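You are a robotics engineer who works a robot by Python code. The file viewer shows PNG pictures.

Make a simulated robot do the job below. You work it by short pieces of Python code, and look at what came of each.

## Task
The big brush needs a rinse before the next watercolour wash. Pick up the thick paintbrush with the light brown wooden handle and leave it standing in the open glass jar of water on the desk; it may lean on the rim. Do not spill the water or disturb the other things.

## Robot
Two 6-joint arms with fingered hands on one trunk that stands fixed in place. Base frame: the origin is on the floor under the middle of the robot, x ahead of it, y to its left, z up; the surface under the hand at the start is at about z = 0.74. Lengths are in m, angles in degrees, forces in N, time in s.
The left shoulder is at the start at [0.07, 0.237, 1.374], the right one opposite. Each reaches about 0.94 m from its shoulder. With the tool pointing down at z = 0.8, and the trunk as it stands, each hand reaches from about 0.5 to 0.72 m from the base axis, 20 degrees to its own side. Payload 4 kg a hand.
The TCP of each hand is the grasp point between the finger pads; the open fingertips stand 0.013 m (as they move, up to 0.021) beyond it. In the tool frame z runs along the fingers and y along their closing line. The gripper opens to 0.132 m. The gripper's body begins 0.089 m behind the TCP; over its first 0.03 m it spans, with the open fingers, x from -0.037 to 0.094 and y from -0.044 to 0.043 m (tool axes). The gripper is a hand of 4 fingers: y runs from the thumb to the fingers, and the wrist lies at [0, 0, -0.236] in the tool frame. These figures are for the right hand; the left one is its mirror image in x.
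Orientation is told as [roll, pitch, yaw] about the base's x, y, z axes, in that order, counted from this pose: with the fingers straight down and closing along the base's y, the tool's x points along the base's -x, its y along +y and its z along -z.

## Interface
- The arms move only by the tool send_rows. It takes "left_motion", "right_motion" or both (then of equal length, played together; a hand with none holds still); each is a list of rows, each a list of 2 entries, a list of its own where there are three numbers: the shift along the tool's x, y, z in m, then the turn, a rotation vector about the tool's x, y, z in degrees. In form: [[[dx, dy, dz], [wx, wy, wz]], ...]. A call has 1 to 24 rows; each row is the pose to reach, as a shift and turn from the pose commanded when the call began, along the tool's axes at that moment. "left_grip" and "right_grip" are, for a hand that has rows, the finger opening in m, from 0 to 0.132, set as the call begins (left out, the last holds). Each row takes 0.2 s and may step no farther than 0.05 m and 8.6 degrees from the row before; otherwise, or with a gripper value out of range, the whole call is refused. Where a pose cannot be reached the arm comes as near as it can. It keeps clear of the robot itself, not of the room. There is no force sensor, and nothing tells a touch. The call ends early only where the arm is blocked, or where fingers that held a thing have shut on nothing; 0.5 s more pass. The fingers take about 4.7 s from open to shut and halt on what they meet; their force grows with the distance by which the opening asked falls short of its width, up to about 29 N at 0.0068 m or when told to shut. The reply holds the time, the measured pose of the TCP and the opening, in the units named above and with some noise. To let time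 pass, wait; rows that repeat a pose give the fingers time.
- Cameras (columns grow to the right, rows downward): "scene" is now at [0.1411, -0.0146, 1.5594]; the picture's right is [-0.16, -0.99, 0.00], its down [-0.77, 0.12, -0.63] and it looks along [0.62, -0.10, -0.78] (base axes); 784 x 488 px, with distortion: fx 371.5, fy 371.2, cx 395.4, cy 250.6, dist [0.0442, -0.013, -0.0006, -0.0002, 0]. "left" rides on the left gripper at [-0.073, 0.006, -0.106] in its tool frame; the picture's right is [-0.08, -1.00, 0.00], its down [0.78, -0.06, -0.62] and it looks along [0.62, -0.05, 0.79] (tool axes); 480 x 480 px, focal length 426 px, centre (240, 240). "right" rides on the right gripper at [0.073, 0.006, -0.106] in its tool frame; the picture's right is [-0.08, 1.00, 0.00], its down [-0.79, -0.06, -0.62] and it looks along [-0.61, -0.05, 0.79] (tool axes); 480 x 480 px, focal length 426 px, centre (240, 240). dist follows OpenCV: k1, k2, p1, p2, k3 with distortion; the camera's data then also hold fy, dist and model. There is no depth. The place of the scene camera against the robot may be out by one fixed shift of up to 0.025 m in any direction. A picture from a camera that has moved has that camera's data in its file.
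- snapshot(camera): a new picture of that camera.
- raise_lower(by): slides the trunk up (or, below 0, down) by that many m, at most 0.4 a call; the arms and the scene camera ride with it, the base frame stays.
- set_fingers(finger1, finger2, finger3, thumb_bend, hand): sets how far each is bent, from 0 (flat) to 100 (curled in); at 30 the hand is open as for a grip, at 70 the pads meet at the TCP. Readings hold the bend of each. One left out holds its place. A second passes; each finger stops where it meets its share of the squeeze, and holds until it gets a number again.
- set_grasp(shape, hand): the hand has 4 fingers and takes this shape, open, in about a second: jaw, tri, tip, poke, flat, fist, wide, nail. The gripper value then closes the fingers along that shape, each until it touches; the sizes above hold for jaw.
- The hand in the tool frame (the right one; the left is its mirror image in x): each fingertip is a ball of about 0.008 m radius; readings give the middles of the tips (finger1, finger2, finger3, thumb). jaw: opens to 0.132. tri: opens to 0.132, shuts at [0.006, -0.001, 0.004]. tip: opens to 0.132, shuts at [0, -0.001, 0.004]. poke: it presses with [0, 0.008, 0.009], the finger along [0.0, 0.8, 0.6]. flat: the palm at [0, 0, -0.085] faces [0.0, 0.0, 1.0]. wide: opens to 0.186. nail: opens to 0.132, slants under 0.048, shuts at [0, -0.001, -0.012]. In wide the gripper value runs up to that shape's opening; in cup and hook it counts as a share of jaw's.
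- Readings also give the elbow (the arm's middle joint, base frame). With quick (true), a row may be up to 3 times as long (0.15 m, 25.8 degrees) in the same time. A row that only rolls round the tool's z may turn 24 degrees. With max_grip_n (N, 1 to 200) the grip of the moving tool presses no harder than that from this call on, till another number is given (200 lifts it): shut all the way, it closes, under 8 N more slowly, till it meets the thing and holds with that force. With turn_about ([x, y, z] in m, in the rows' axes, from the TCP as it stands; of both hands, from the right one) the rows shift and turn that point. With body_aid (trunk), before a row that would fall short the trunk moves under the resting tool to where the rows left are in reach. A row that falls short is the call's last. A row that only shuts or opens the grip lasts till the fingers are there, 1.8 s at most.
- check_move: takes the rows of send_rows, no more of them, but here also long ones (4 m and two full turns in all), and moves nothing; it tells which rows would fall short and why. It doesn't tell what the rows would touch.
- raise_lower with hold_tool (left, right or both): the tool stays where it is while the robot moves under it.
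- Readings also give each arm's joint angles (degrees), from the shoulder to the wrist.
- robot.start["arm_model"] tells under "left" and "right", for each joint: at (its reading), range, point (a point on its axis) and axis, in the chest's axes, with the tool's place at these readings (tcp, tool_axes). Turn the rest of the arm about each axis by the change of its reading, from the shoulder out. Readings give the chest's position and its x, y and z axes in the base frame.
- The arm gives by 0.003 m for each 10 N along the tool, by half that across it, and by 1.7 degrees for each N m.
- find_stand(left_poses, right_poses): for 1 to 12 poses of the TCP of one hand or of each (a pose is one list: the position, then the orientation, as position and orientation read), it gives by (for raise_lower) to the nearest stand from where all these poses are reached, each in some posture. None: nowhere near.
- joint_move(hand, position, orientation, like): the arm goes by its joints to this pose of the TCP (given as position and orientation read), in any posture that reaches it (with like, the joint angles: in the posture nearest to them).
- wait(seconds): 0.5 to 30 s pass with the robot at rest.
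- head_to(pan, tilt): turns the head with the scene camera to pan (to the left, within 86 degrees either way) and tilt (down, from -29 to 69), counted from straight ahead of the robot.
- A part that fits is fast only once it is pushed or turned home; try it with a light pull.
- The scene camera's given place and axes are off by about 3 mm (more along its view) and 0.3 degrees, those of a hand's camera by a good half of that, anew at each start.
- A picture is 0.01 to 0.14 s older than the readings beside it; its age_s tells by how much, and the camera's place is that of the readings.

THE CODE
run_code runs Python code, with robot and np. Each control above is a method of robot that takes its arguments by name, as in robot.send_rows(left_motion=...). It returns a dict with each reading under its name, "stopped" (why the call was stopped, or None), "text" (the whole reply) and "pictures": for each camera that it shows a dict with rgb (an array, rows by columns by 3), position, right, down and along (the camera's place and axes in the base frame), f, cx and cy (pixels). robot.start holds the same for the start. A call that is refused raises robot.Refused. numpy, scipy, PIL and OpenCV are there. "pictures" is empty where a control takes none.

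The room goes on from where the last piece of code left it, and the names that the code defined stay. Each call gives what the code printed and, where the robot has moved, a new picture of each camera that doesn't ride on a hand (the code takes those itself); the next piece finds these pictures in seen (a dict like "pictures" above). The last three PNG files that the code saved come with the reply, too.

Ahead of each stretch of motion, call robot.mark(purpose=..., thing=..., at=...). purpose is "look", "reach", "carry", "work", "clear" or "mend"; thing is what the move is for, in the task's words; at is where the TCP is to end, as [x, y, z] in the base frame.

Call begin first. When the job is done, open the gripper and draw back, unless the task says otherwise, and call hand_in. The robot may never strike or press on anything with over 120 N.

Request:
begin()

```text
The code runs in /workdir/runs/start0.
time_s: 0.0
left_position: [0.6998, 0.2361, 0.9676]
left_orientation: [0.0, 0.1, 0.0]
left_gripper_width: 0.1316
left_shape: jaw
left_bend: [30.0, 30.0, 30.0, 30.0]
left_fingertips: [[-0.0236, 0.0737, 0.0044], [-0.0002, 0.0743, 0.005], [0.023, 0.0733, 0.0052], [-0.0002, -0.0759, 0.0034]]
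left_joint angles: [48.4, 0.0, 0.0, 54.5, 0.0, -102.9, 90.0]
left_elbow: [0.3576, 0.2382, 1.1603]
right_position: [0.4934, -0.4285, 1.16]
right_orientation: [-0.1, 0.1, 0.0]
right_gripper_width: 0.1316
right_shape: jaw
right_bend: [30.0, 30.0, 30.0, 30.0]
right_fingertips: [[0.0226, 0.0737, 0.0051], [0.0005, 0.0737, 0.0054], [-0.0229, 0.0738, 0.005], [0.0, -0.0754, 0.0047]]
right_joint angles: [-26.9, 138.1, 0.0, 107.4, -50.1, 51.0, 104.8]
right_elbow: [0.2191, -0.473, 1.5973]
trunk travel left (down, up): [-0.856, 0.084]
chest position: [0.0004, -0.0002, 1.3741]
chest axes: [[1.0, -0.0001, -0.0004], [0.0001, 1.0, 0.0], [0.0004, 0.0, 1.0]]
head pan, tilt: [-9.1, 51.2]
at 0 s; pictures: scene
```

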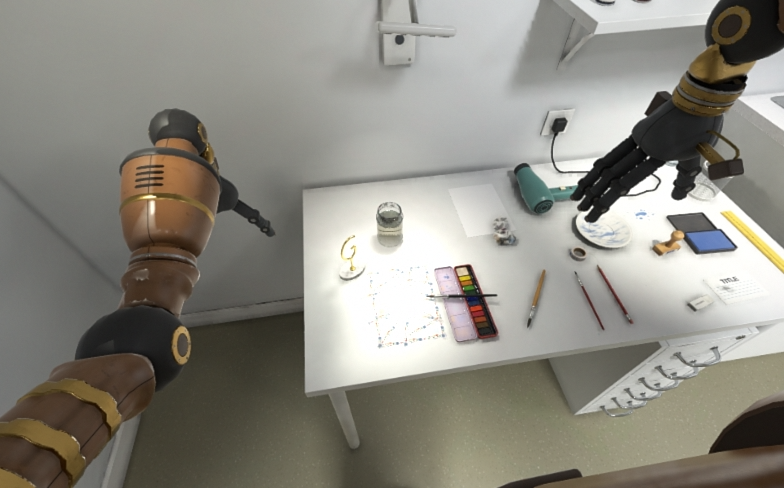

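```python
import numpy as np, cv2
from PIL import Image
s=robot.start
print(s.keys())
print(s['arm_model'])
p=robot.snapshot(camera='scene')['pictures']['scene']
print({k:v for k,v in p.items() if k!='rgb'})
P0=p
im=Image.fromarray(p['rgb'])
im.crop((490,230,670,350)).resize((1260,840),Image.LANCZOS).save('a.png')
im.crop((320,170,470,300)).resize((1050,910),Image.LANCZOS).save('b.png')
r=robot.snapshot(camera='right')['pictures']['right']
R0=r
print({k:v for k,v in r.items() if k!='rgb'})
Image.fromarray(r['rgb']).resize((960,960),Image.LANCZOS).save('c.png')
```

```text
dict_keys(['stopped', 'text', 'time_s', 'left_position', 'left_orientation', 'left_gripper_width', 'left_shape', 'left_bend', 'left_fingertips', 'left_joint angles', 'left_elbow', 'right_position', 'right_orientation', 'right_gripper_width', 'right_shape', 'right_bend', 'right_fingertips', 'right_joint angles', 'right_elbow', 'trunk travel left (down, up)', 'chest position', 'chest axes', 'head pan, tilt', 'pictures', 'arm_model'])
{'left': {'at': [48.36, -0.01, 0.0, 54.49, -0.02, -102.85, 89.98], 'range': [[-66.0, 170.0], [-23.0, 147.0], [0.0, 0.0], [2.0, 144.0], [-164.0, 164.0], [-115.0, 115.0], [-172.0, 172.0]], 'point': [[0.0695, 0.1638, 0.0003], [0.0695, 0.2368, 0.0003], [0.1499, 0.2368, -0.0711], [0.3582, 0.2367, -0.2144], [0.4717, 0.2367, -0.2205], [0.6982, 0.2367, -0.1688], [0.6982, 0.2367, -0.2238]], 'axis': [[0.0, -1.0, 0.0], [0.6642, 0.0, 0.7476], [0.0, 0.0, 0.0], [-0.0001, -1.0, 0.0001], [-0.9749, 0.0001, -0.2227], [0.0, -1.0, -0.0003], [-0.0003, -0.0003, 1.0]], 'slides': [False, False, False, False, False, False, False], 'tcp': [0.6983, 0.2368, -0.4051], 'tool_axes': [[-1.0, 0.0004, -0.0003], [0.0004, 1.0, 0.0003], [0.0003, 0.0003, -1.0]]}, 'right': {'at': [-26.91, 138.06, 0.0, 107.35, -50.06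, 50.96, 104.83], 'range': [[-66.0, 170.0], [-23.0, 147.0], [0.0, 0.0], [2.0, 144.0], [-164.0, 164.0], [-115.0, 115.0], [-172.0, 172.0]], 'point': [[0.0695, -0.1637, 0.0003], [0.0695, -0.2367, 0.0003], [0.1057, -0.3085, 0.0716], [0.218, -0.4762, 0.2239], [0.3184, -0.4743, 0.1707], [0.4929, -0.428, 0.0245], [0.4929, -0.428, -0.0305]], 'axis': [[0.0, -1.0, 0.0], [-0.8919, 0.0, 0.4522], [0.0, 0.0, 0.0], [0.3022, 0.7439, 0.5961], [0.751, 0.1993, -0.6295], [-0.2561, 0.9666, 0.0005], [0.0003, 0.0006, -1.0]], 'slides': [False, False, False, False, False, False, False], 'tcp': [0.4929, -0.4279, -0.2119], 'tool_axes': [[-1.0, -0.0002, -0.0003], [-0.0002, 1.0, 0.0006], [0.0003, 0.0006, -1.0]]}}
{'position': array([ 0.1411, -0.0146,  1.5594]), 'right': array([-0.158 , -0.9874,  0.    ]), 'down': array([-0.7693,  0.1231, -0.627 ]), 'along': array([ 0.6191, -0.0991, -0.779 ]), 'f': 371.5, 'cx': 395.4, 'cy': 250.6, 'fy': 371.2, 'dist': array([ 0.0442, -0.013 , -0.0006, -0.0002,  0.    ]), 'model': 'radial', 'age_s': 0.113}
{'position': array([ 0.4208, -0.4223,  1.2665]), 'right': array([ 7.560e-02,  9.971e-01, -6.000e-04]), 'down': array([ 0.7855, -0.0592,  0.6161]), 'along': array([ 0.6142, -0.0471, -0.7877]), 'f': 425.5, 'cx': 240.0, 'cy': 240.0, 'age_s': 0.09}
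at 0 s; pictures: a.png, b.png, c.png
```

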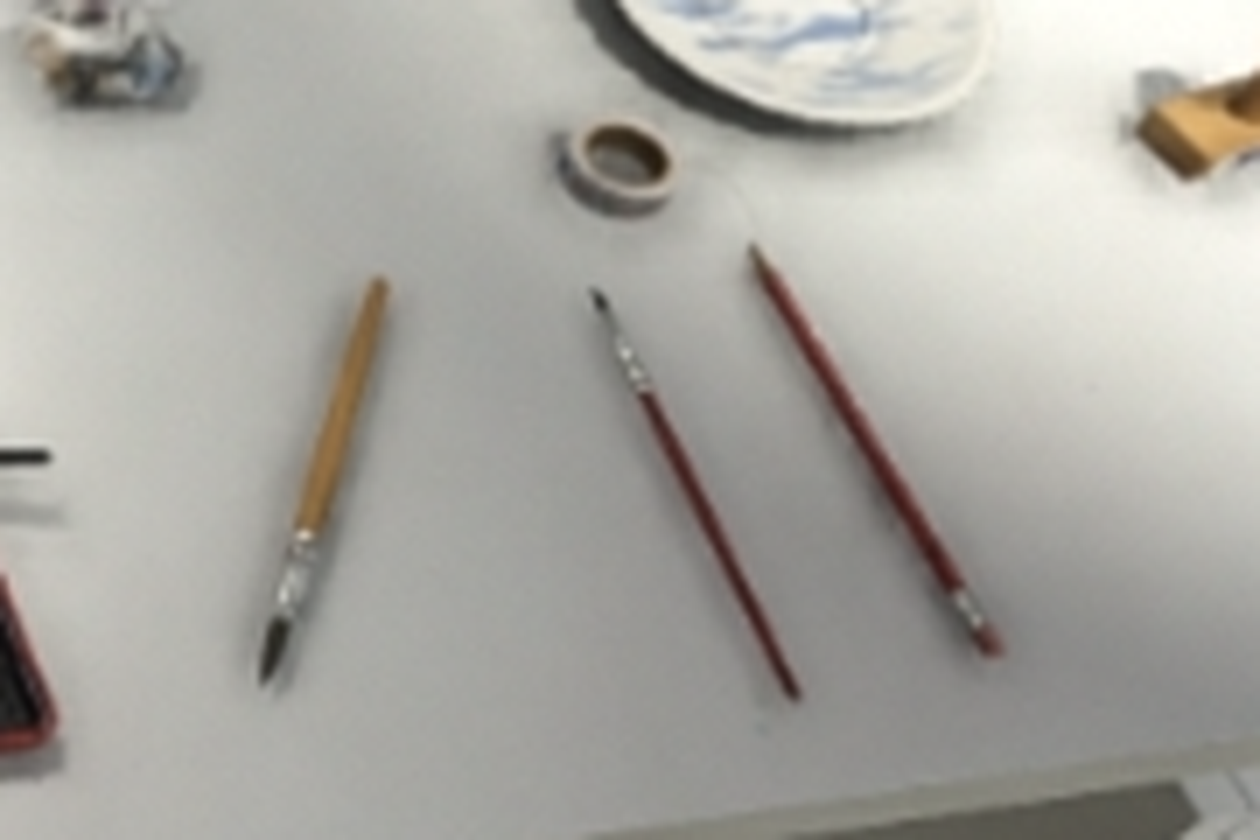

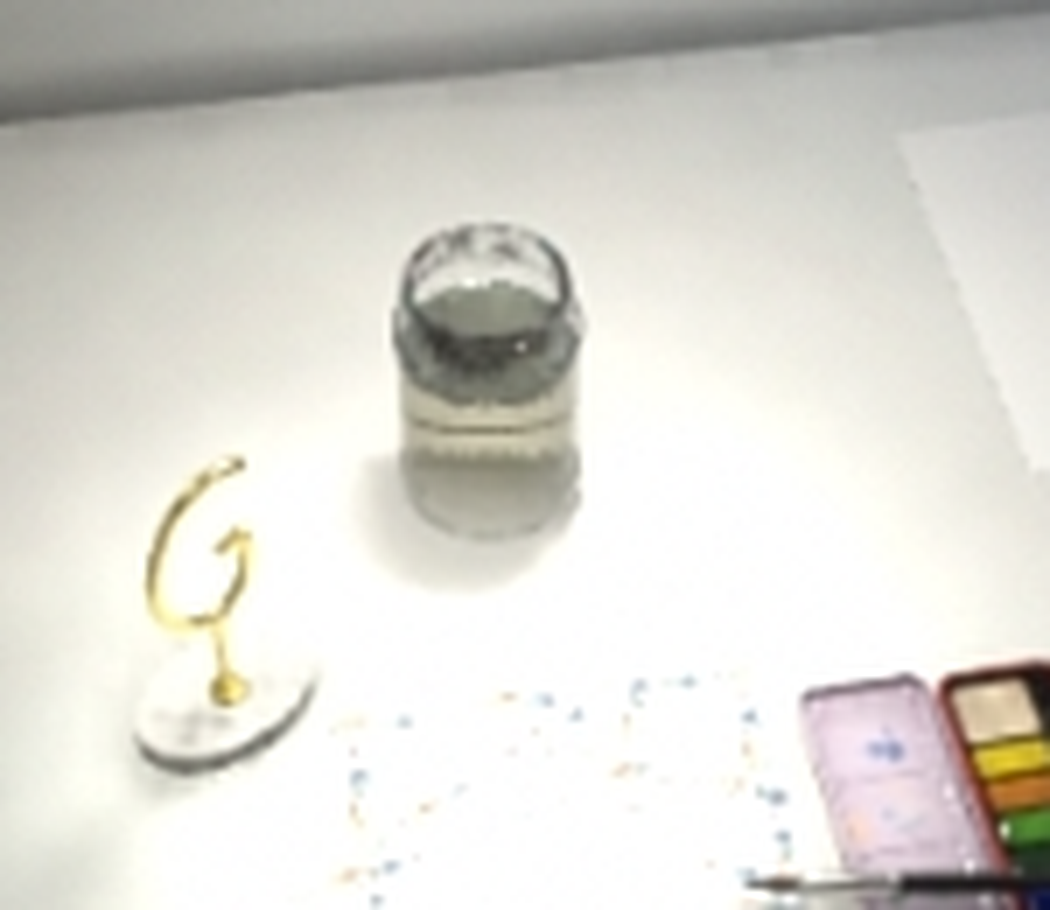

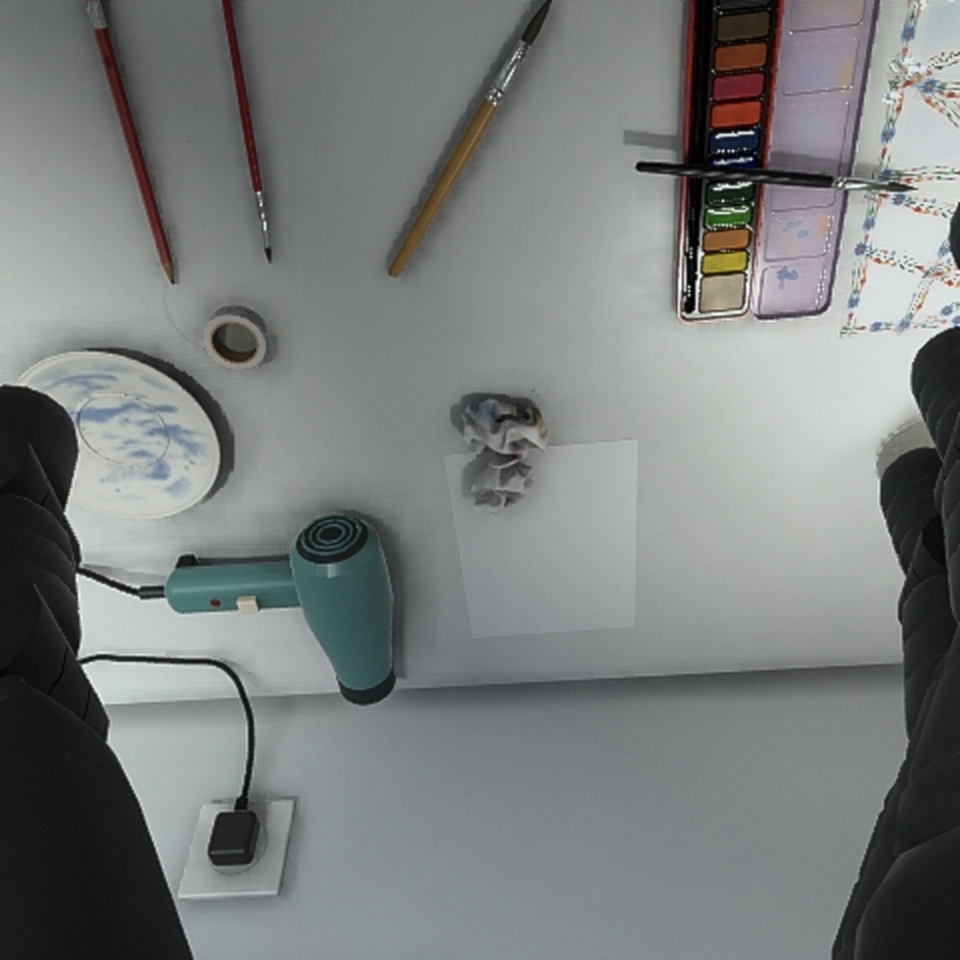

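```python
def ray(p,u,v):
    if 'dist' in p:
        K=np.array([[p['f'],0,p['cx']],[0,p['fy'],p['cy']],[0,0,1]])
        x,y=cv2.undistortPoints(np.array([[[u,v]]],float),K,np.array(p['dist']))[0,0]
    else:
        x,y=(u-p['cx'])/p['f'],(v-p['cy'])/p['f']
    d=p['along']+x*p['right']+y*p['down']
    return np.array(p['position']),d/np.linalg.norm(d)
def onz(p,u,v,z):
    o,d=ray(p,u,v); return o+d*(z-o[2])/d[2]
def tri(*rs):
    A=np.zeros((3,3));b=np.zeros(3)
    for o,d in rs:
        M=np.eye(3)-np.outer(d,d);A+=M;b+=M@o
    x=np.linalg.solve(A,b)
    return x,[np.linalg.norm(np.cross(x-o,d)) for o,d in rs]
def proj(p,X):
    X=np.atleast_2d(X)-p['position']
    c=np.stack([X@p['right'],X@p['down'],X@p['along']],1)
    if 'dist' in p:
        K=np.array([[p['f'],0,p['cx']],[0,p['fy'],p['cy']],[0,0,1]])
        return cv2.projectPoints(c,np.zeros(3),np.zeros(3),K,np.array(p['dist']))[0][:,0]
    return np.stack([p['cx']+p['f']*c[:,0]/c[:,2],p['cy']+p['f']*c[:,1]/c[:,2]],1)
np.set_printoptions(precision=4,suppress=True)
A=lambda x,y:(490+x/7-.5,230+y/7-.5)
B=lambda x,y:(320+x/7-.5,170+y/7-.5)
C=lambda x,y:(x/2-.5,y/2-.5)
for n,a,c in [('butt',(380,278),(393,275)),('tip',(263,686),(550,0)),('ferr',(307,535),(492,100)),('redtip',(594,289),(269,263)),('penciltip',(752,245),(173,284)),('tape',(625,158),(235,341))]:
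    print(n,tri(ray(P0,*A(*a)),ray(R0,*C(*c))),onz(P0,*A(*a),.745),onz(R0,*C(*c),.745))
for n,b in [('front base',(492,538)),('rimfar',(487,224)),('rimnear',(487,345)),('rimL',(403,285)),('rimR',(571,285))]:
    print(n,[onz(P0,*B(*b),z) for z in (.74,.82,.84,.86)])
l=robot.snapshot(camera='left')['pictures']['left'];L0=l
print({k:v for k,v in l.items() if k!='rgb'})
Image.fromarray(l['rgb']).resize((960,960),Image.LANCZOS).save('c.png')
Image.fromarray(P0['rgb']).resize((1568,976),Image.LANCZOS).save('a.png')
```

```text
butt (array([ 0.6504, -0.4951,  0.7573]), [np.float64(0.0032533845008409943), np.float64(0.0032533845008411457)]) [ 0.6617 -0.5019  0.745 ] [ 0.6525 -0.4979  0.745 ]
tip (array([ 0.502 , -0.3912,  0.7486]), [np.float64(0.0008547685811053069), np.float64(0.0008547685811053553)]) [ 0.5044 -0.3926  0.745 ] [ 0.5018 -0.3914  0.745 ]
ferr (array([ 0.5492, -0.4248,  0.7579]), [np.float64(0.0026307735328336412), np.float64(0.002630773532833652)]) [ 0.5584 -0.4305  0.745 ] [ 0.55   -0.4261  0.745 ]
redtip (array([ 0.6362, -0.5733,  0.7546]), [np.float64(0.0020311582815533574), np.float64(0.0020311582815533452)]) [ 0.6442 -0.5794  0.745 ] [ 0.6382 -0.5769  0.745 ]
penciltip (array([ 0.642 , -0.6354,  0.7621]), [np.float64(0.0016955699930522156), np.float64(0.0016955699930521857)]) [ 0.6544 -0.6482  0.745 ] [ 0.6479 -0.6434  0.745 ]
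tape (array([ 0.684 , -0.6044,  0.7672]), [np.float64(0.0029380650447011257), np.float64(0.0029380650447007567)]) [ 0.7025 -0.6205  0.745 ] [ 0.6925 -0.6133  0.745 ]
front base [array([ 0.8102, -0.1055,  0.74  ]), array([ 0.7449, -0.0966,  0.82  ]), array([ 0.7286, -0.0944,  0.84  ]), array([ 0.7122, -0.0922,  0.86  ])]
rimfar [array([ 0.9926, -0.1306,  0.74  ]), array([ 0.9095, -0.1193,  0.82  ]), array([ 0.8887, -0.1165,  0.84  ]), array([ 0.8679, -0.1136,  0.86  ])]
rimnear [array([ 0.918 , -0.1195,  0.74  ]), array([ 0.8422, -0.1092,  0.82  ]), array([ 0.8232, -0.1067,  0.84  ]), array([ 0.8042, -0.1041,  0.86  ])]
rimL [array([ 0.9601, -0.0882,  0.74  ]), array([ 0.8802, -0.081 ,  0.82  ]), array([ 0.8602, -0.0792,  0.84  ]), array([ 0.8402, -0.0774,  0.86  ])]
rimR [array([ 0.9484, -0.1616,  0.74  ]), array([ 0.8696, -0.1473,  0.82  ]), array([ 0.8499, -0.1437,  0.84  ]), array([ 0.8302, -0.1401,  0.86  ])]
{'position': array([0.7713, 0.2411, 1.0739]), 'right': array([ 0.0774, -0.997 , -0.001 ]), 'down': array([-0.7848, -0.0615,  0.6167]), 'along': array([-0.6149, -0.047 , -0.7873]), 'f': 425.5, 'cx': 240.0, 'cy': 240.0, 'age_s': 0.117}
at 0 s; pictures: c.png, a.png
```

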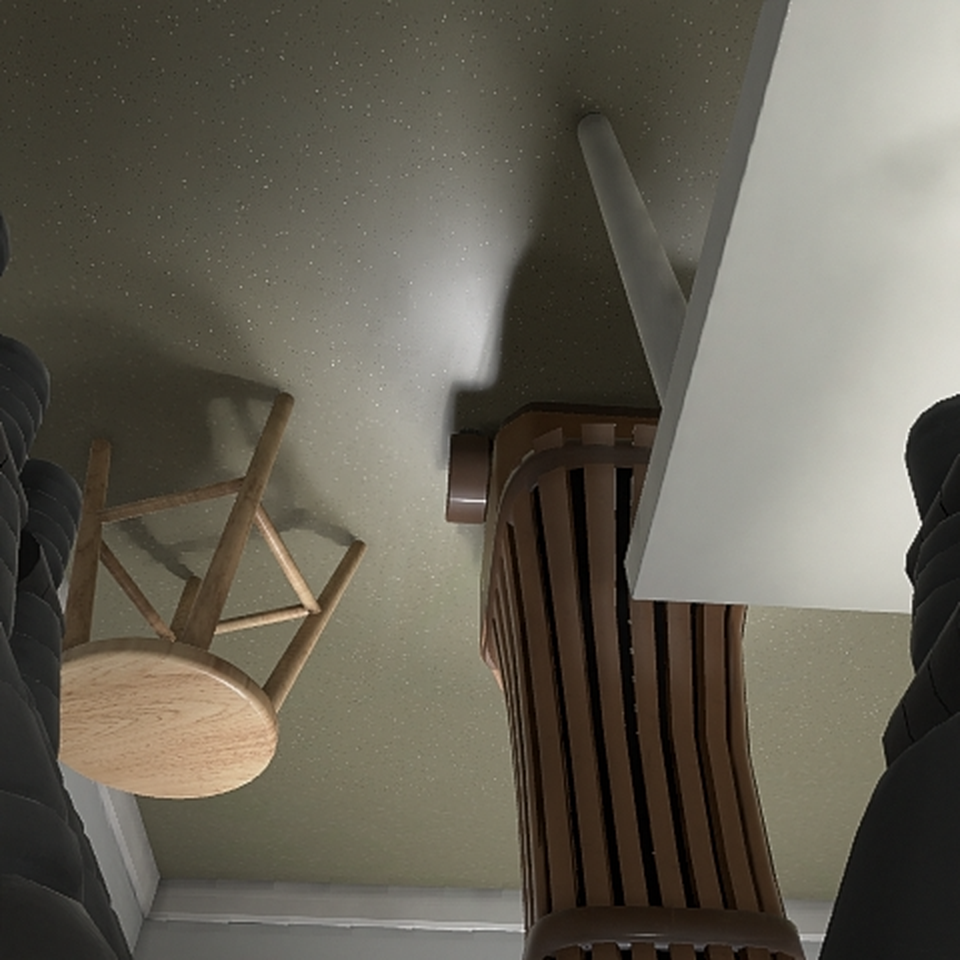

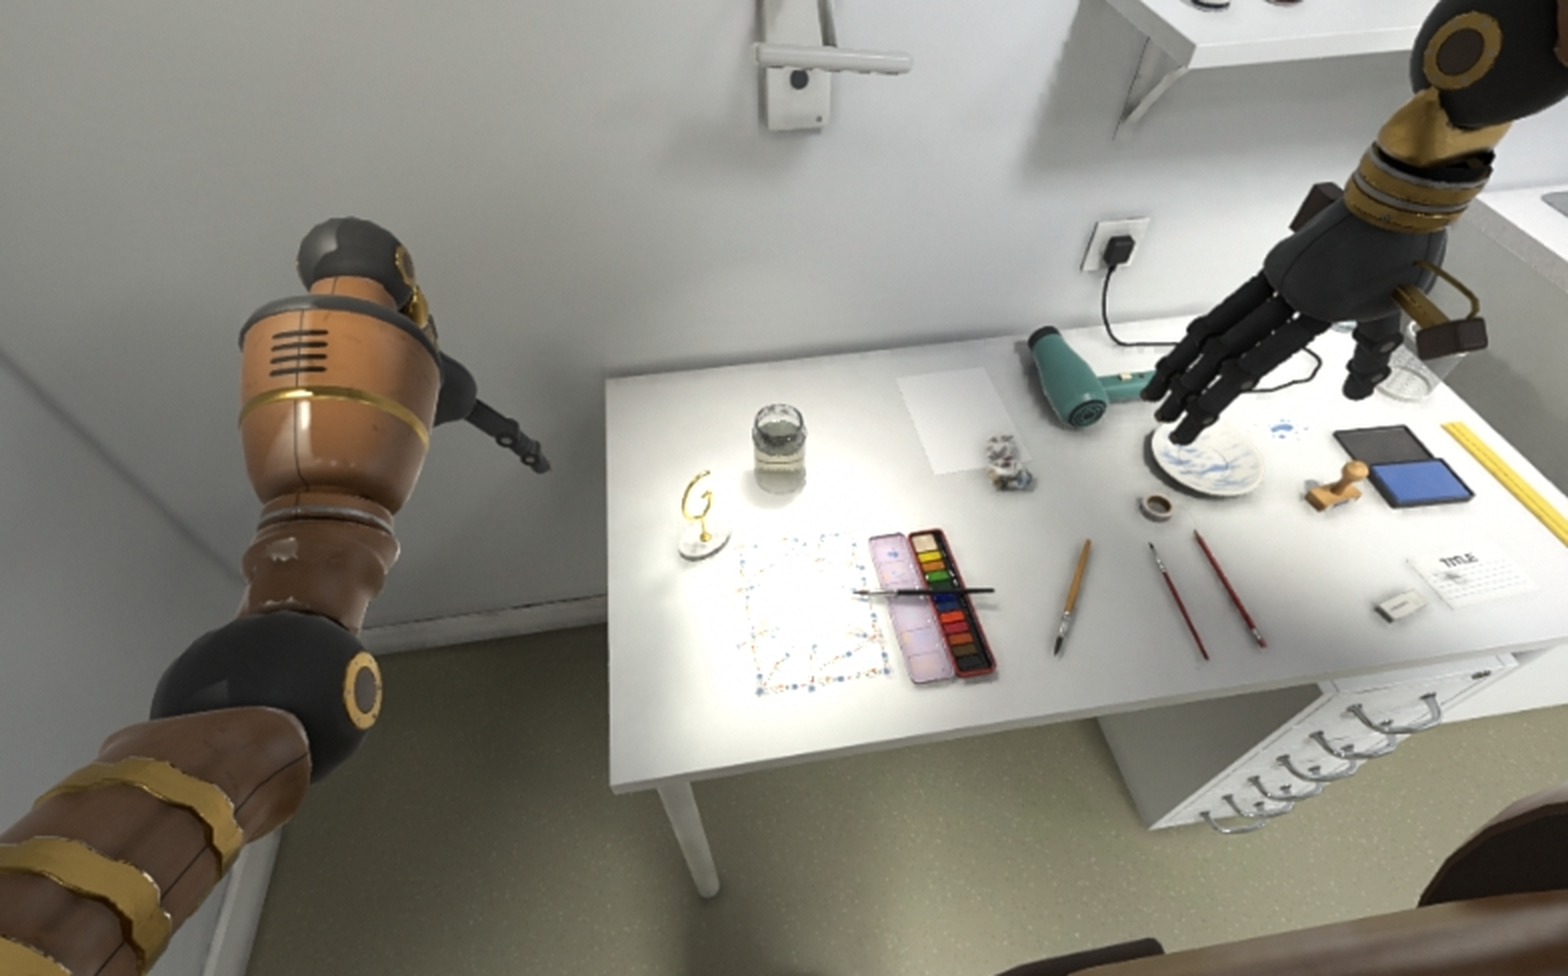

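```python
from scipy.spatial.transform import Rotation as Rot, Slerp
from scipy.optimize import least_squares
M=s['arm_model']['right']
R_0=np.diag([-1.,1,-1])
def Rof(o): return Rot.from_euler('xyz',o,degrees=True).as_matrix()@R_0
def oof(R): return Rot.from_matrix(R@R_0.T).as_euler('xyz',degrees=True)
chest=np.array(s['chest position'])
def fk(q,ch=None):
    ch=chest if ch is None else ch
    R=np.eye(3);t=np.zeros(3);pts=[]
    for i in range(7):
        a=np.array(M['axis'][i]);p=np.array(M['point'][i])
        pts.append(R@p+t+ch)
        if np.linalg.norm(a)<.5: continue
        Ri=Rot.from_rotvec(a/np.linalg.norm(a)*np.radians(q[i]-M['at'][i])).as_matrix()
        t=R@(p-Ri@p)+t;R=R@Ri
    return R@np.array(M['tcp'])+t+ch,R@np.array(M['tool_axes']).T,pts
idx=[0,1,3,4,5,6]
lo=np.array([M['range'][i][0] for i in idx]);hi=np.array([M['range'][i][1] for i in idx])
def ik(p,R,q0,ch=None):
    def full(x):
        q=np.zeros(7);q[idx]=x;return q
    def f(x):
        a,b,_=fk(full(x),ch)
        return np.r_[(a-p)*1000,Rot.from_matrix(b@R.T).as_rotvec()*200]
    r=least_squares(f,np.clip(np.array(q0)[idx],lo+.01,hi-.01),bounds=(lo,hi))
    return full(r.x),np.linalg.norm(r.fun)
q0=np.array(s['right_joint angles'])
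print(fk(q0)[:2])
tip=np.array([.502,-.391,.745]);butt=np.array([.6525,-.498,.745]);u=(butt-tip)/np.linalg.norm(butt-tip)
g=tip+u*.13; yaw=np.degrees(np.arctan2(u[1],u[0]));print(g,yaw)
def trace(way,q,n=8):
    for (p0,Ra),(p1,Rb) in zip(way[:-1],way[1:]):
        sl=Slerp([0,1],Rot.from_matrix([Ra,Rb]))
        for t in np.linspace(0,1,n+1)[1:]:
            q,e=ik(p0+(p1-p0)*t,sl(t).as_matrix(),q)
            pts=fk(q)[2]
            print(np.round(q,0),round(e,1),pts[3].round(2),pts[5].round(2))
        print()
    return q
Rg=Rof([0,0,yaw])
qg=trace([(np.array(s['right_position']),Rof([0,0,0])),(g,Rg),(g+[0,0,.1],Rg)],q0,4)
for fy in (0,20,40,60):
    print('final yaw',fy)
    Rf=Rof([0,-90,fy])
    trace([(g+[0,0,.1],Rg),(np.array([.85,-.11,1.01]),Rf),(np.array([.85,-.11,.88]),Rf)],qg,6)
```

```text
(array([ 0.493 , -0.428 ,  1.1622]), array([[-1.    , -0.002 , -0.0007],
       [-0.002 ,  1.    , -0.0005],
       [ 0.0007, -0.0005, -1.    ]]))
[ 0.608  -0.4663  0.745 ] -35.411436115056226
[-46. 143.   0.  99. -44.  37. 108.] 0.0 [ 0.3  -0.45  1.55] [ 0.52 -0.44  1.29]
[-64. 147.   0.  87. -27.  27. 101.] 10.5 [ 0.35 -0.43  1.48] [ 0.54 -0.46  1.19]
[-66. 145.   0.  92. -42.  14. 124.] 91.1 [ 0.35 -0.44  1.47] [ 0.5  -0.45  1.16]
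[-66. 141.   0.  95. -62.   8. 148.] 193.0 [ 0.34 -0.46  1.46] [ 0.48 -0.46  1.15]

[-66. 142.   0.  94. -55.   9. 143.] 171.0 [ 0.34 -0.46  1.46] [ 0.49 -0.46  1.15]
[-66. 143.   0.  93. -49.  10. 138.] 149.2 [ 0.35 -0.45  1.46] [ 0.5  -0.46  1.15]
[-66. 145.   0.  91. -44.  12. 134.] 127.9 [ 0.35 -0.44  1.46] [ 0.51 -0.46  1.16]
[-66. 146.   0.  90. -39.  14. 130.] 107.0 [ 0.35 -0.44  1.47] [ 0.52 -0.46  1.17]

final yaw 0
[-66. 147.   0.  93. -85.  -1. 172.] 95.3 [ 0.36 -0.43  1.47] [ 0.51 -0.44  1.16]
[-66. 147.   0.  96. -47. -17. 127.] 113.2 [ 0.36 -0.43  1.47] [ 0.49 -0.43  1.15]
[-66. 147.   0.  99. -49. -31. 119.] 147.7 [ 0.36 -0.43  1.47] [ 0.48 -0.42  1.15]
[-66. 147.   0. 100. -53. -43. 112.] 191.2 [ 0.36 -0.43  1.47] [ 0.48 -0.42  1.15]
[-66. 147.   0. 100. -58. -53. 106.] 240.7 [ 0.36 -0.43  1.47] [ 0.48 -0.42  1.15]
[-65. 147.   0.  99. -63. -60.  98.] 295.1 [ 0.36 -0.43  1.47] [ 0.48 -0.42  1.15]

[-66. 147.   0.  99. -63. -59.  98.] 302.0 [ 0.36 -0.43  1.47] [ 0.48 -0.42  1.15]
[-66. 147.   0.  99. -63. -58.  98.] 309.7 [ 0.36 -0.43  1.47] [ 0.48 -0.42  1.15]
[-66. 147.   0. 100. -62. -56.  98.] 318.2 [ 0.36 -0.43  1.47] [ 0.47 -0.42  1.15]
[-66. 147.   0. 100. -62. -55.  98.] 327.4 [ 0.36 -0.43  1.47] [ 0.47 -0.42  1.15]
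[-66. 147.   0. 101. -62. -53.  98.] 337.3 [ 0.36 -0.43  1.47] [ 0.47 -0.41  1.15]
[-66. 147.   0. 101. -61. -52.  98.] 347.8 [ 0.36 -0.43  1.47] [ 0.47 -0.41  1.14]

final yaw 20
[-66. 147.   0.  93. -87.  -2. 172.] 92.6 [ 0.36 -0.43  1.47] [ 0.51 -0.44  1.16]
[-66. 147.   0.  95. -57. -17. 133.] 104.2 [ 0.36 -0.43  1.47] [ 0.5  -0.43  1.15]
[-66. 147.   0.  97. -58. -31. 124.] 133.1 [ 0.36 -0.43  1.47] [ 0.49 -0.42  1.15]
[-66. 147.   0.  98. -62. -43. 116.] 173.0 [ 0.36 -0.43  1.47] [ 0.48 -0.42  1.15]
[-66. 147.   0.  97. -67. -52. 109.] 221.1 [ 0.36 -0.43  1.47] [ 0.49 -0.43  1.15]
[-66. 147.   0.  96. -72. -60. 102.] 275.9 [ 0.36 -0.43  1.47] [ 0.49 -0.43  1.15]

[-66. 147.   0.  96. -72. -59. 101.] 283.6 [ 0.36 -0.43  1.47] [ 0.49 -0.43  1.15]
[-66. 147.   0.  97. -71. -57. 101.] 292.1 [ 0.36 -0.43  1.47] [ 0.49 -0.43  1.15]
[-66. 147.   0.  98. -71. -56. 101.] 301.3 [ 0.36 -0.43  1.47] [ 0.49 -0.42  1.15]
[-66. 147.   0.  98. -71. -54. 100.] 311.3 [ 0.36 -0.43  1.47] [ 0.48 -0.42  1.15]
[-66. 147.   0.  99. -70. -53. 100.] 321.9 [ 0.36 -0.43  1.47] [ 0.48 -0.42  1.15]
[-66. 147.   0.  99. -70. -51. 100.] 333.2 [ 0.36 -0.43  1.47] [ 0.48 -0.42  1.15]

final yaw 40
[-66. 147.   0.  93. -89.  -3. 172.] 90.9 [ 0.36 -0.43  1.47] [ 0.51 -0.44  1.16]
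[-66. 147.   0.  94. -69. -17. 142.] 97.8 [ 0.36 -0.43  1.47] [ 0.5  -0.43  1.16]
[-66. 147.   0.  96. -68. -31. 130.] 123.0 [ 0.36 -0.43  1.47] [ 0.5  -0.43  1.15]
[-66. 147.   0.  96. -72. -43. 122.] 161.4 [ 0.36 -0.43  1.47] [ 0.5  -0.43  1.15]
[-66. 147.   0.  94. -77. -53. 114.] 210.2 [ 0.36 -0.43  1.47] [ 0.5  -0.43  1.16]
[-66. 147.   0.  93. -81. -61. 106.] 267.5 [ 0.36 -0.43  1.47] [ 0.51 -0.44  1.16]

[-66. 147.   0.  94. -81. -59. 105.] 275.8 [ 0.36 -0.43  1.47] [ 0.5  -0.44  1.16]
[-66. 147.   0.  94. -80. -58. 104.] 284.8 [ 0.36 -0.43  1.47] [ 0.5  -0.43  1.16]
[-66. 147.   0.  95. -80. -56. 104.] 294.5 [ 0.36 -0.43  1.47] [ 0.5  -0.43  1.16]
[-66. 147.   0.  96. -80. -54. 103.] 305.0 [ 0.36 -0.43  1.47] [ 0.49 -0.43  1.15]
[-66. 147.   0.  96. -79. -53. 102.] 316.1 [ 0.36 -0.43  1.47] [ 0.49 -0.43  1.15]
[-66. 147.   0.  97. -79. -52. 102.] 327.7 [ 0.36 -0.43  1.47] [ 0.49 -0.43  1.15]

final yaw 60
[-66. 147.   0.  93. -91.  -4. 172.] 90.5 [ 0.36 -0.43  1.47] [ 0.51 -0.44  1.16]
[-66. 147.   0.  93. -82. -18. 152.] 94.8 [ 0.36 -0.43  1.47] [ 0.51 -0.44  1.16]
[-66. 147.   0.  94. -80. -32. 138.] 118.7 [ 0.36 -0.43  1.47] [ 0.5  -0.44  1.16]
[-66. 147.   0.  93. -83. -44. 128.] 158.0 [ 0.36 -0.43  1.47] [ 0.51 -0.44  1.16]
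[-66. 147.   0.  92. -86. -54. 119.] 209.7 [ 0.36 -0.43  1.47] [ 0.51 -0.44  1.16]
[-66. 147.   0.  90. -90. -62. 109.] 270.9 [ 0.36 -0.43  1.47] [ 0.52 -0.45  1.17]

[-66. 147.   0.  91. -90. -60. 108.] 279.4 [ 0.36 -0.43  1.47] [ 0.52 -0.45  1.16]
[-66. 147.   0.  92. -89. -58. 107.] 288.5 [ 0.36 -0.43  1.47] [ 0.51 -0.44  1.16]
[-66. 147.   0.  92. -89. -57. 106.] 298.4 [ 0.36 -0.43  1.47] [ 0.51 -0.44  1.16]
[-66. 147.   0.  93. -89. -55. 106.] 308.9 [ 0.36 -0.43  1.47] [ 0.51 -0.44  1.16]
[-66. 147.   0.  94. -89. -54. 105.] 320.1 [ 0.36 -0.43  1.47] [ 0.5  -0.44  1.16]
[-66. 147.   0.  94. -88. -52. 104.] 331.8 [ 0.36 -0.43  1.47] [ 0.5  -0.43  1.16]
at 0 s; pictures: none, as the robot has not moved
```

```python
rng=np.random.default_rng(0)
def allik(p,R,ch=None,n=40):
    out=[]
    for k in range(n):
        q=np.zeros(7);q[idx]=rng.uniform(lo,hi)
        q,e=ik(p,R,q,ch)
        if e<.5 and not any(np.abs(q-o).max()<2 for o in out): out.append(q)
    return out
import time
t0=time.time()
for dz in (0,-.2,-.35):
    ch=chest+[0,0,dz]
    print('dz',dz)
    for n,p_,R_ in [('grasp',g,Rg),('grasp180',g,Rof([0,0,yaw+180])),('over',np.array([.85,-.11,1.01]),Rof([0,-90,20])),('in',np.array([.85,-.11,.88]),Rof([0,-90,20]))]:
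        for q in allik(p_,R_,ch,14): print('  ',n,q.round(0),fk(q,ch)[2][3].round(2))
print(time.time()-t0)
```

```text
dz 0
   over [ 34.  -4.   0.  46. -66.  19. -29.] [ 0.3  -0.21  1.1 ]
   over [ 34.  -4.   0.  46. 114. -19. 151.] [ 0.3  -0.21  1.1 ]
dz -0.2
   grasp [  34.   26.    0.   68.   22. -104.  -65.] [ 0.28 -0.4   0.93]
   grasp180 [  34.   26.    0.   68. -158.  104.  -65.] [ 0.28 -0.4   0.93]
   grasp180 [  34.   26.    0.   68.   22. -104.  115.] [ 0.28 -0.4   0.93]
   over [  35.   -6.    0.   78. -145.   30.   54.] [ 0.3 -0.2  0.9]
   over [  35.   -6.    0.   78.   35.  -30. -126.] [ 0.3 -0.2  0.9]
   in [  32.   -5.    0.   62. -106.   18.   13.] [ 0.29 -0.21  0.89]
   in [  32.   -5.    0.   62.   74.  -18. -167.] [ 0.29 -0.21  0.89]
dz -0.35
   over [  47.   -6.    0.   85.   22.  -45. -110.] [ 0.35 -0.2   0.81]
   over [  47.   -6.    0.   85. -158.   45.   70.] [ 0.35 -0.2   0.81]
   in [  37.   -6.    0.   80. -148.   32.   57.] [ 0.31 -0.2   0.76]
   in [  37.   -6.    0.   80.   32.  -32. -123.] [ 0.31 -0.2   0.76]
8.417689085006714
at 0 s; pictures: none, as the robot has not moved
```

```python
def trace(way,q,ch,n=6):
    for (p0,Ra),(p1,Rb) in zip(way[:-1],way[1:]):
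        sl=Slerp([0,1],Rot.from_matrix([Ra,Rb]))
        for t in np.linspace(0,1,n+1)[1:]:
            q,e=ik(p0+(p1-p0)*t,sl(t).as_matrix(),q,ch)
            pts=fk(q,ch)[2]
            print('  ',np.round(q,0),round(e,1),pts[3].round(2),pts[5].round(2))
    return q
ch=chest+[0,0,-.14]
pre=g+[0,0,.13]
for name,R_,seed,Rf in [('camunder',Rg,[34,26,0,68,-158,104,115],Rof([0,-90,35])),('camtop',Rof([0,0,yaw+180]),[34,26,0,68,22,-104,115],Rof([0,-90,35])@np.diag([-1,-1,1]))]:
    q1,e=ik(pre,R_,seed,ch);print(name,q1.round(0),e)
    for t in np.linspace(0,1,7):
        a,b,pts=fk(q0+(q1-q0)*t,ch);print('    ',a.round(2),b[:,2].round(2),pts[3].round(2))
    q2=trace([(pre,R_),(g,R_),(g+[0,0,.06],R_)],q1,ch,2)
    trace([(g+[0,0,.06],R_),(np.array([.85,-.11,1.01]),Rf),(np.array([.85,-.11,.88]),Rf)],q2,ch,5)
for n,px in [('desk near left corner',(612/2,785/2)),('far left',(606/2,379/2)),('orn base',B(225,715))]:
    print(n,onz(P0,*px,.745))
print(tri(ray(P0,612/2-.5,785/2-.5),ray(L0,*C(634,598))))
```

```text
camunder [  38.   28.    0.   74. -156.  113.  117.] 2.451604688227648e-13
     [ 0.49 -0.43  1.02] [-0. -0. -1.] [ 0.22 -0.48  1.46]
     [ 0.5  -0.52  1.05] [ 0.13 -0.04 -0.99] [ 0.15 -0.55  1.4 ]
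     [ 0.5  -0.6   1.04] [ 0.21 -0.08 -0.97] [ 0.11 -0.59  1.3 ]
     [ 0.5  -0.65  1.  ] [ 0.23 -0.11 -0.97] [ 0.11 -0.59  1.2 ]
     [ 0.52 -0.64  0.94] [ 0.19 -0.09 -0.98] [ 0.14 -0.56  1.1 ]
     [ 0.56 -0.58  0.89] [ 0.11 -0.04 -0.99] [ 0.21 -0.5   1.03]
     [ 0.61 -0.47  0.87] [ 0. -0. -1.] [ 0.29 -0.41  1.  ]
   [  34.   27.    0.   68. -158.  105.  116.] 0.0 [ 0.28 -0.4   0.99] [ 0.61 -0.47  1.05]
   [  33.   24.    0.   60. -160.   95.  113.] 0.0 [ 0.27 -0.38  0.98] [ 0.61 -0.47  0.98]
   [  33.   25.    0.   64. -159.  100.  115.] 0.0 [ 0.27 -0.39  0.98] [ 0.61 -0.47  1.01]
   [  34.   26.    0.   68. -158.  104.  115.] 0.0 [ 0.28 -0.4   0.99] [ 0.61 -0.47  1.04]
   [  29.   23.    0.   84. -156.   95.  113.] 0.0 [ 0.26 -0.38  0.96] [ 0.58 -0.4   1.07]
   [  26.   18.    0.   92. -156.   81.  105.] 0.0 [ 0.25 -0.35  0.94] [ 0.56 -0.35  1.07]
   [  25.   11.    0.   92. -152.   63.   90.] 0.0 [ 0.25 -0.31  0.93] [ 0.57 -0.31  1.06]
   [  29.    6.    0.   83. -139.   46.   65.] 0.0 [ 0.27 -0.27  0.94] [ 0.6  -0.28  1.04]
   [  38.    1.    0.   64. -105.   37.   20.] 0.0 [ 0.32 -0.24  0.97] [ 0.66 -0.25  1.01]
   [  38.    1.    0.   60. -100.   36.   13.] 0.0 [ 0.31 -0.24  0.97] [ 0.66 -0.25  0.98]
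   [ 38.   1.   0.  56. -94.  36.   6.] 0.0 [ 0.31 -0.24  0.97] [ 0.66 -0.25  0.96]
   [ 38.   1.   0.  50. -87.  36.  -2.] 0.0 [ 0.32 -0.24  0.97] [ 0.66 -0.25  0.93]
   [ 39.   1.   0.  44. -80.  36. -11.] 0.0 [ 0.32 -0.24  0.98] [ 0.66 -0.25  0.91]
   [ 41.   1.   0.  36. -72.  38. -21.] 0.0 [ 0.33 -0.24  0.99] [ 0.66 -0.25  0.88]
camtop [  38.   28.    0.   74.   24. -113.  117.] 1.3653846402247743e-13
     [ 0.49 -0.43  1.02] [-0. -0. -1.] [ 0.22 -0.48  1.46]
     [ 0.63 -0.44  1.12] [ 0.67  0.31 -0.67] [ 0.15 -0.55  1.4 ]
     [ 0.68 -0.57  1.25] [ 1.    0.05 -0.08] [ 0.11 -0.59  1.3 ]
     [ 0.65 -0.74  1.26] [ 0.85 -0.5   0.14] [ 0.11 -0.59  1.2 ]
     [ 0.6  -0.81  1.11] [ 0.53 -0.81 -0.23] [ 0.14 -0.56  1.1 ]
     [ 0.6  -0.7   0.94] [ 0.27 -0.57 -0.78] [ 0.21 -0.5   1.03]
     [ 0.61 -0.47  0.88] [-0.  0. -1.] [ 0.29 -0.41  1.  ]
   [  34.   27.    0.   68.   22. -105.  116.] 0.0 [ 0.28 -0.4   0.99] [ 0.61 -0.47  1.05]
   [ 33.  24.   0.  60.  20. -95. 113.] 0.0 [ 0.27 -0.38  0.98] [ 0.61 -0.47  0.98]
   [  33.   25.    0.   64.   21. -100.  115.] 0.0 [ 0.27 -0.39  0.98] [ 0.61 -0.47  1.01]
   [  34.   26.    0.   68.   22. -104.  115.] 0.0 [ 0.28 -0.4   0.99] [ 0.61 -0.47  1.04]
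   [ 29.  23.   0.  84.  24. -95. 113.] 0.0 [ 0.26 -0.38  0.96] [ 0.58 -0.4   1.07]
   [ 26.  18.   0.  92.  24. -81. 105.] 0.0 [ 0.25 -0.35  0.94] [ 0.56 -0.35  1.07]
   [ 25.  11.   0.  92.  28. -63.  90.] 0.0 [ 0.25 -0.31  0.93] [ 0.57 -0.31  1.06]
   [ 29.   6.   0.  83.  41. -46.  65.] 0.0 [ 0.27 -0.27  0.94] [ 0.6  -0.28  1.04]
   [ 38.   1.   0.  64.  75. -37.  20.] 0.0 [ 0.32 -0.24  0.97] [ 0.66 -0.25  1.01]
   [ 38.   1.   0.  60.  80. -36.  13.] 0.0 [ 0.31 -0.24  0.97] [ 0.66 -0.25  0.98]
   [ 38.   1.   0.  56.  86. -36.   6.] 0.0 [ 0.31 -0.24  0.97] [ 0.66 -0.25  0.96]
   [ 38.   1.   0.  50.  93. -36.  -2.] 0.0 [ 0.32 -0.24  0.97] [ 0.66 -0.25  0.93]
   [ 39.   1.   0.  44. 100. -36. -11.] 0.0 [ 0.32 -0.24  0.98] [ 0.66 -0.25  0.91]
   [ 41.   1.   0.  36. 108. -38. -21.] 0.0 [ 0.33 -0.24  0.99] [ 0.66 -0.25  0.88]
desk near left corner [0.4334 0.1322 0.745 ]
far left [1.0856 0.1363 0.745 ]
orn base [0.7351 0.0095 0.745 ]
(array([0.4362, 0.132 , 0.7424]), [np.float64(0.0017913075217952943), np.float64(0.0017913075217952934)])
at 0 s; pictures: none, as the robot has not moved
```

```python
robot.mark(purpose='reach',thing='thick paintbrush with the light brown wooden handle',at=[float(x) for x in g])
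r=robot.raise_lower(by=-0.14)
print(r['text'])
R1=robot.snapshot(camera='right')['pictures']['right']
P1=robot.snapshot(camera='scene')['pictures']['scene']
Image.fromarray(R1['rgb']).resize((960,960),Image.LANCZOS).save('c.png')
Image.fromarray(P1['rgb']).resize((1568,976),Image.LANCZOS).save('a.png')
```

```text
time_s: 2.2
left_position: [0.6977, 0.2372, 0.8291]
left_orientation: [0.0, 0.1, 0.0]
left_gripper_width: 0.1316
left_shape: jaw
left_bend: [30.0, 30.0, 30.0, 30.0]
left_fingertips: [[-0.0236, 0.0737, 0.0044], [-0.0002, 0.0743, 0.005], [0.023, 0.0733, 0.0052], [-0.0002, -0.0759, 0.0034]]
left_joint angles: [48.5, 0.0, 0.0, 54.4, 0.0, -102.9, 90.0]
left_elbow: [0.3606, 0.2379, 1.0195]
right_position: [0.4928, -0.4282, 1.0215]
right_orientation: [-0.1, 0.1, 0.0]
right_gripper_width: 0.1316
right_shape: jaw
right_bend: [30.0, 30.0, 30.0, 30.0]
right_fingertips: [[0.0226, 0.0737, 0.0051], [0.0005, 0.0737, 0.0054], [-0.0229, 0.0738, 0.005], [0.0, -0.0754, 0.0047]]
right_joint angles: [-26.8, 138.1, 0.0, 107.3, -50.0, 51.0, 104.8]
right_elbow: [0.2194, -0.4774, 1.4556]
trunk travel left (down, up): [-0.716, 0.224]
chest position: [-0.0006, -0.0003, 1.2334]
chest axes: [[1.0, -0.0001, 0.0001], [0.0001, 1.0, 0.0], [-0.0001, 0.0, 1.0]]
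head pan, tilt: [-9.1, 51.2]
at 2 s; pictures: scene, c.png, a.png
```

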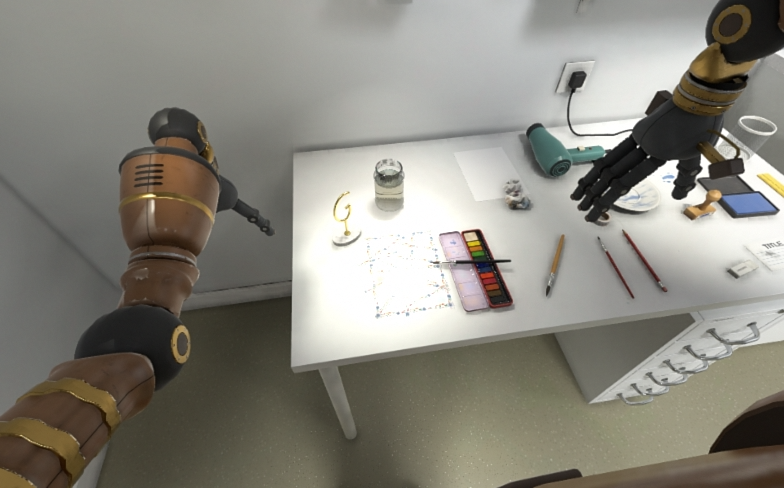

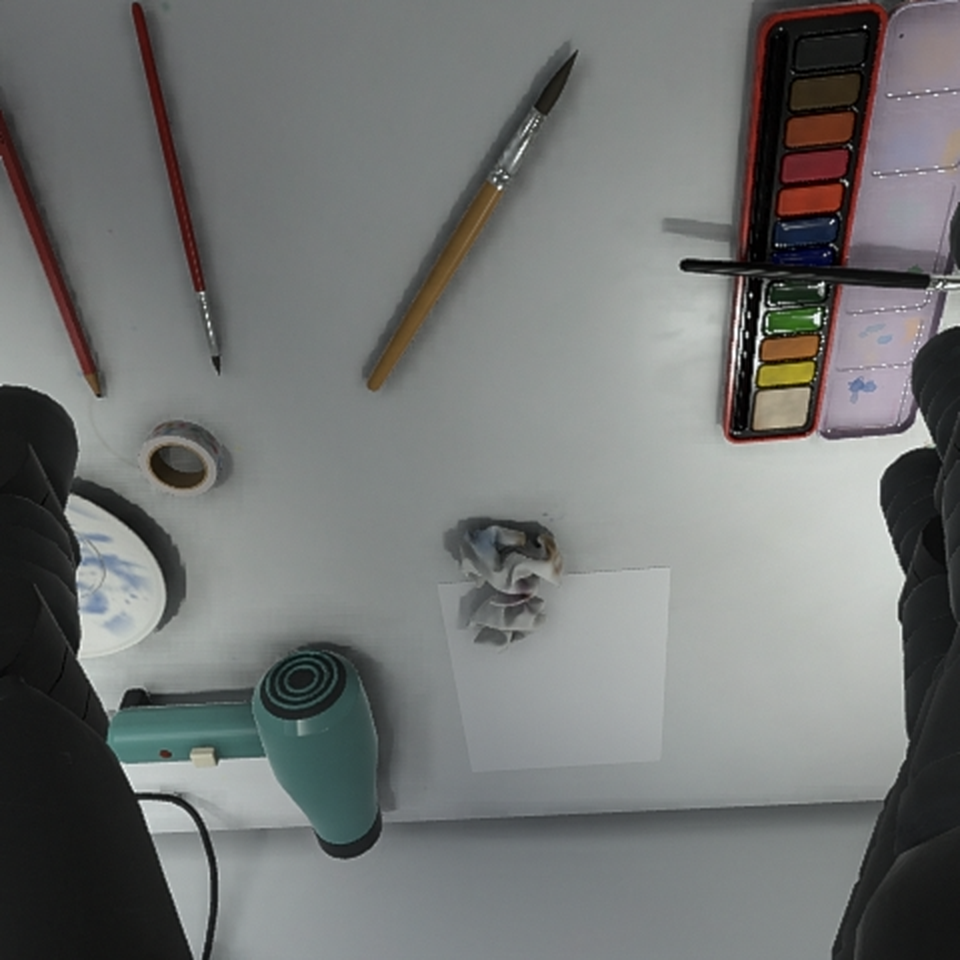

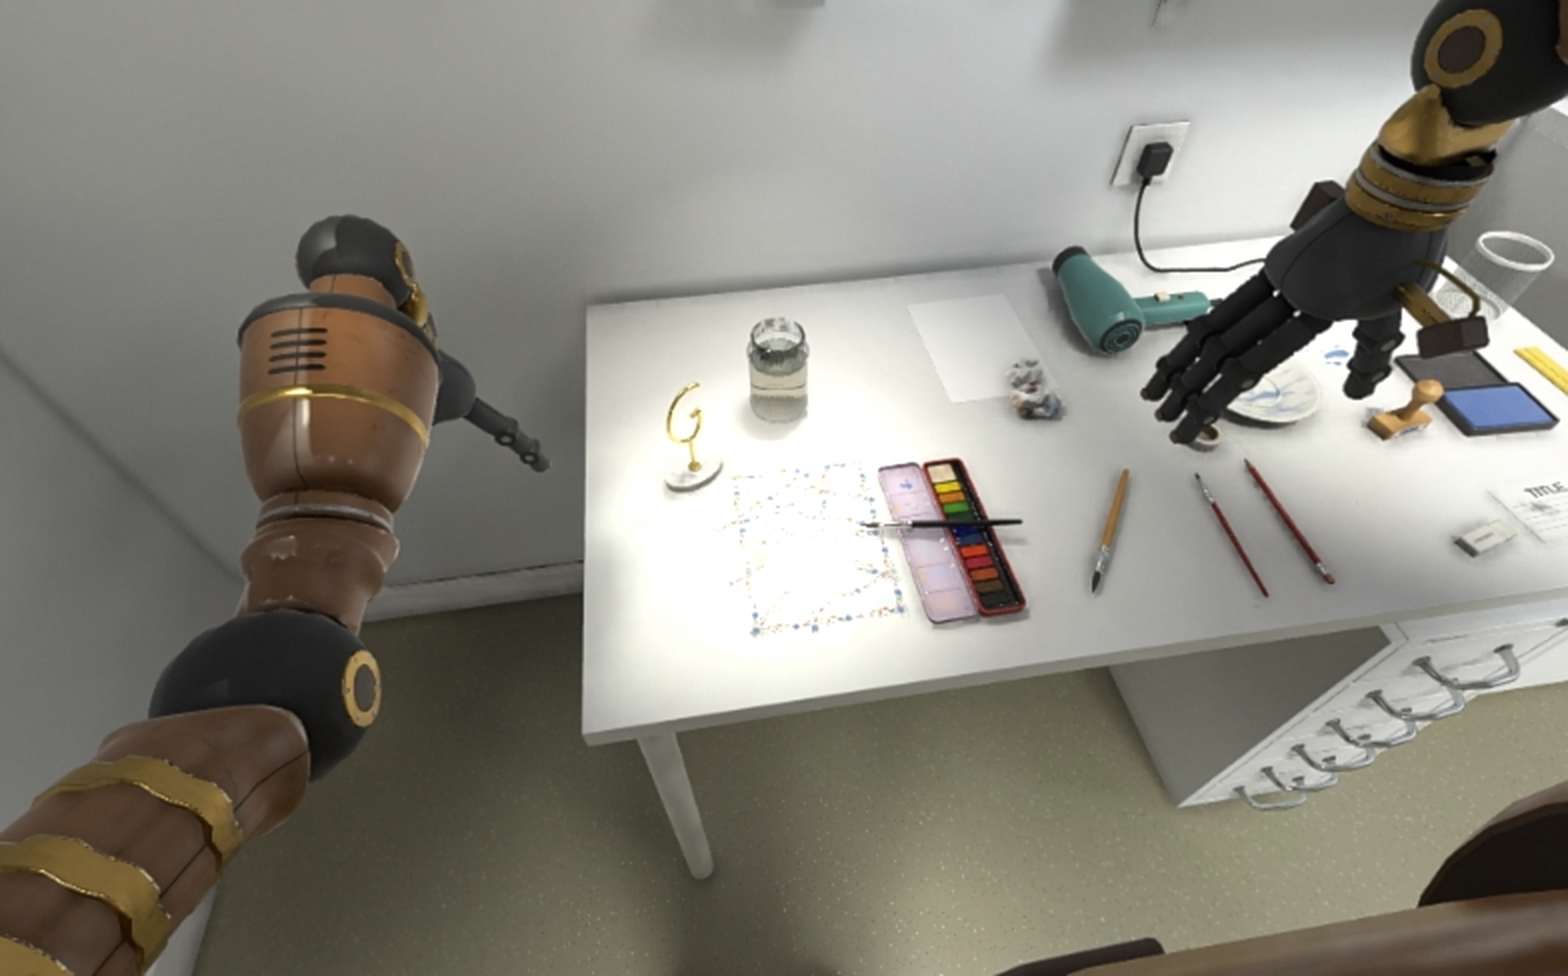

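```python
for n,a,c in [('butt',(393,275),(373,388)),('ferr',(492,100),(494,186)),('redtip',(269,263),(219,374)),('penciltip',(173,284),(101,397)),('paper1',(638,439),(670,567)),('paper2',(445,456),(439,583))]:
    print(n,tri(ray(R0,*C(*a)),ray(R1,*C(*c))),onz(R1,*C(*c),.745))
tip=onz(R1,*C(577,51),.746);butt=onz(R1,*C(373,388),.746);u=(butt-tip)/np.linalg.norm(butt-tip)
g=tip+u*.13; yaw=np.degrees(np.arctan2(u[1],u[0]));print(tip,butt,np.linalg.norm(butt-tip),g,yaw)
chest=np.array(r['chest position'])
pre=g+[0,0,.10]
q1,e=ik(pre,Rof([0,0,yaw]),[38,28,0,74,-156,113,117]);print(q1,e)
assert e<.5
robot.mark(purpose='reach',thing='thick paintbrush with the light brown wooden handle',at=[float(x) for x in g])
r=robot.set_grasp(shape='nail',hand='right')
r=robot.joint_move(hand='right',position=[float(x) for x in pre],orientation=[0,0,float(yaw)],like=[float(x) for x in q1])
print(r['text'])
R2=robot.snapshot(camera='right')['pictures']['right']
Image.fromarray(R2['rgb']).resize((960,960),Image.LANCZOS).save('c.png')
```

```text
butt (array([ 0.6539, -0.4982,  0.7421]), [np.float64(0.00017285511473621272), np.float64(0.0001728551147361224)]) [ 0.6521 -0.4975  0.745 ]
ferr (array([ 0.5463, -0.4264,  0.7601]), [np.float64(0.00041569970184679304), np.float64(0.0004156997018466942)]) [ 0.5514 -0.427   0.745 ]
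redtip (array([ 0.6413, -0.5788,  0.7379]), [np.float64(0.00029642569628465516), np.float64(0.0002964256962846043)]) [ 0.6375 -0.5757  0.745 ]
penciltip (array([ 0.6525, -0.6477,  0.7345]), [np.float64(0.00013086048216657368), np.float64(0.0001308604821665148)]) [ 0.6464 -0.6416  0.745 ]
paper1 (array([ 0.801 , -0.3326,  0.7389]), [np.float64(0.0004216144551709203), np.float64(0.00042161445517079434)]) [ 0.795  -0.3344  0.745 ]
paper2 (array([ 0.8117, -0.4805,  0.7307]), [np.float64(4.92001341053982e-07), np.float64(4.920013409779385e-07)]) [ 0.7976 -0.4784  0.745 ]
[ 0.4989 -0.3895  0.746 ] [ 0.6515 -0.4973  0.746 ] 0.18678874057466827 [ 0.6051 -0.4645  0.746 ] -35.22728642367507
[  35.6498   27.5623    0.       72.3727 -156.4595  109.7381  116.6682] 1.0129863935689004e-11
time_s: 8.9
left_position: [0.699, 0.2361, 0.8277]
left_orientation: [0.0, 0.1, 0.0]
left_gripper_width: 0.1316
left_shape: jaw
left_bend: [30.0, 30.0, 30.0, 30.0]
left_fingertips: [[-0.0236, 0.0737, 0.0044], [-0.0002, 0.0743, 0.005], [0.023, 0.0733, 0.0052], [-0.0002, -0.0759, 0.0034]]
left_joint angles: [48.4, 0.0, 0.0, 54.2, 0.0, -102.6, 90.0]
left_elbow: [0.3582, 0.2384, 1.019]
right_position: [0.6055, -0.4638, 0.8451]
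right_orientation: [0.2, -0.2, -35.6]
right_gripper_width: 0.1316
right_shape: nail
right_bend: [1.0, 30.0, 1.0, 30.0]
right_fingertips: [[0.0233, 0.1026, -0.0127], [0.0005, 0.0737, 0.0054], [-0.023, 0.1035, -0.013], [0.0006, -0.0768, 0.0042]]
right_joint angles: [35.2, 27.8, 0.0, 72.7, -156.0, 109.5, 117.1]
right_elbow: [0.2796, -0.4057, 0.9941]
trunk travel left (down, up): [-0.716, 0.224]
chest position: [0.0002, -0.0002, 1.2361]
chest axes: [[1.0, -0.0002, -0.0004], [0.0002, 1.0, 0.0], [0.0004, 0.0, 1.0]]
head pan, tilt: [-9.1, 51.2]
at 9 s; pictures: scene, c.png
```

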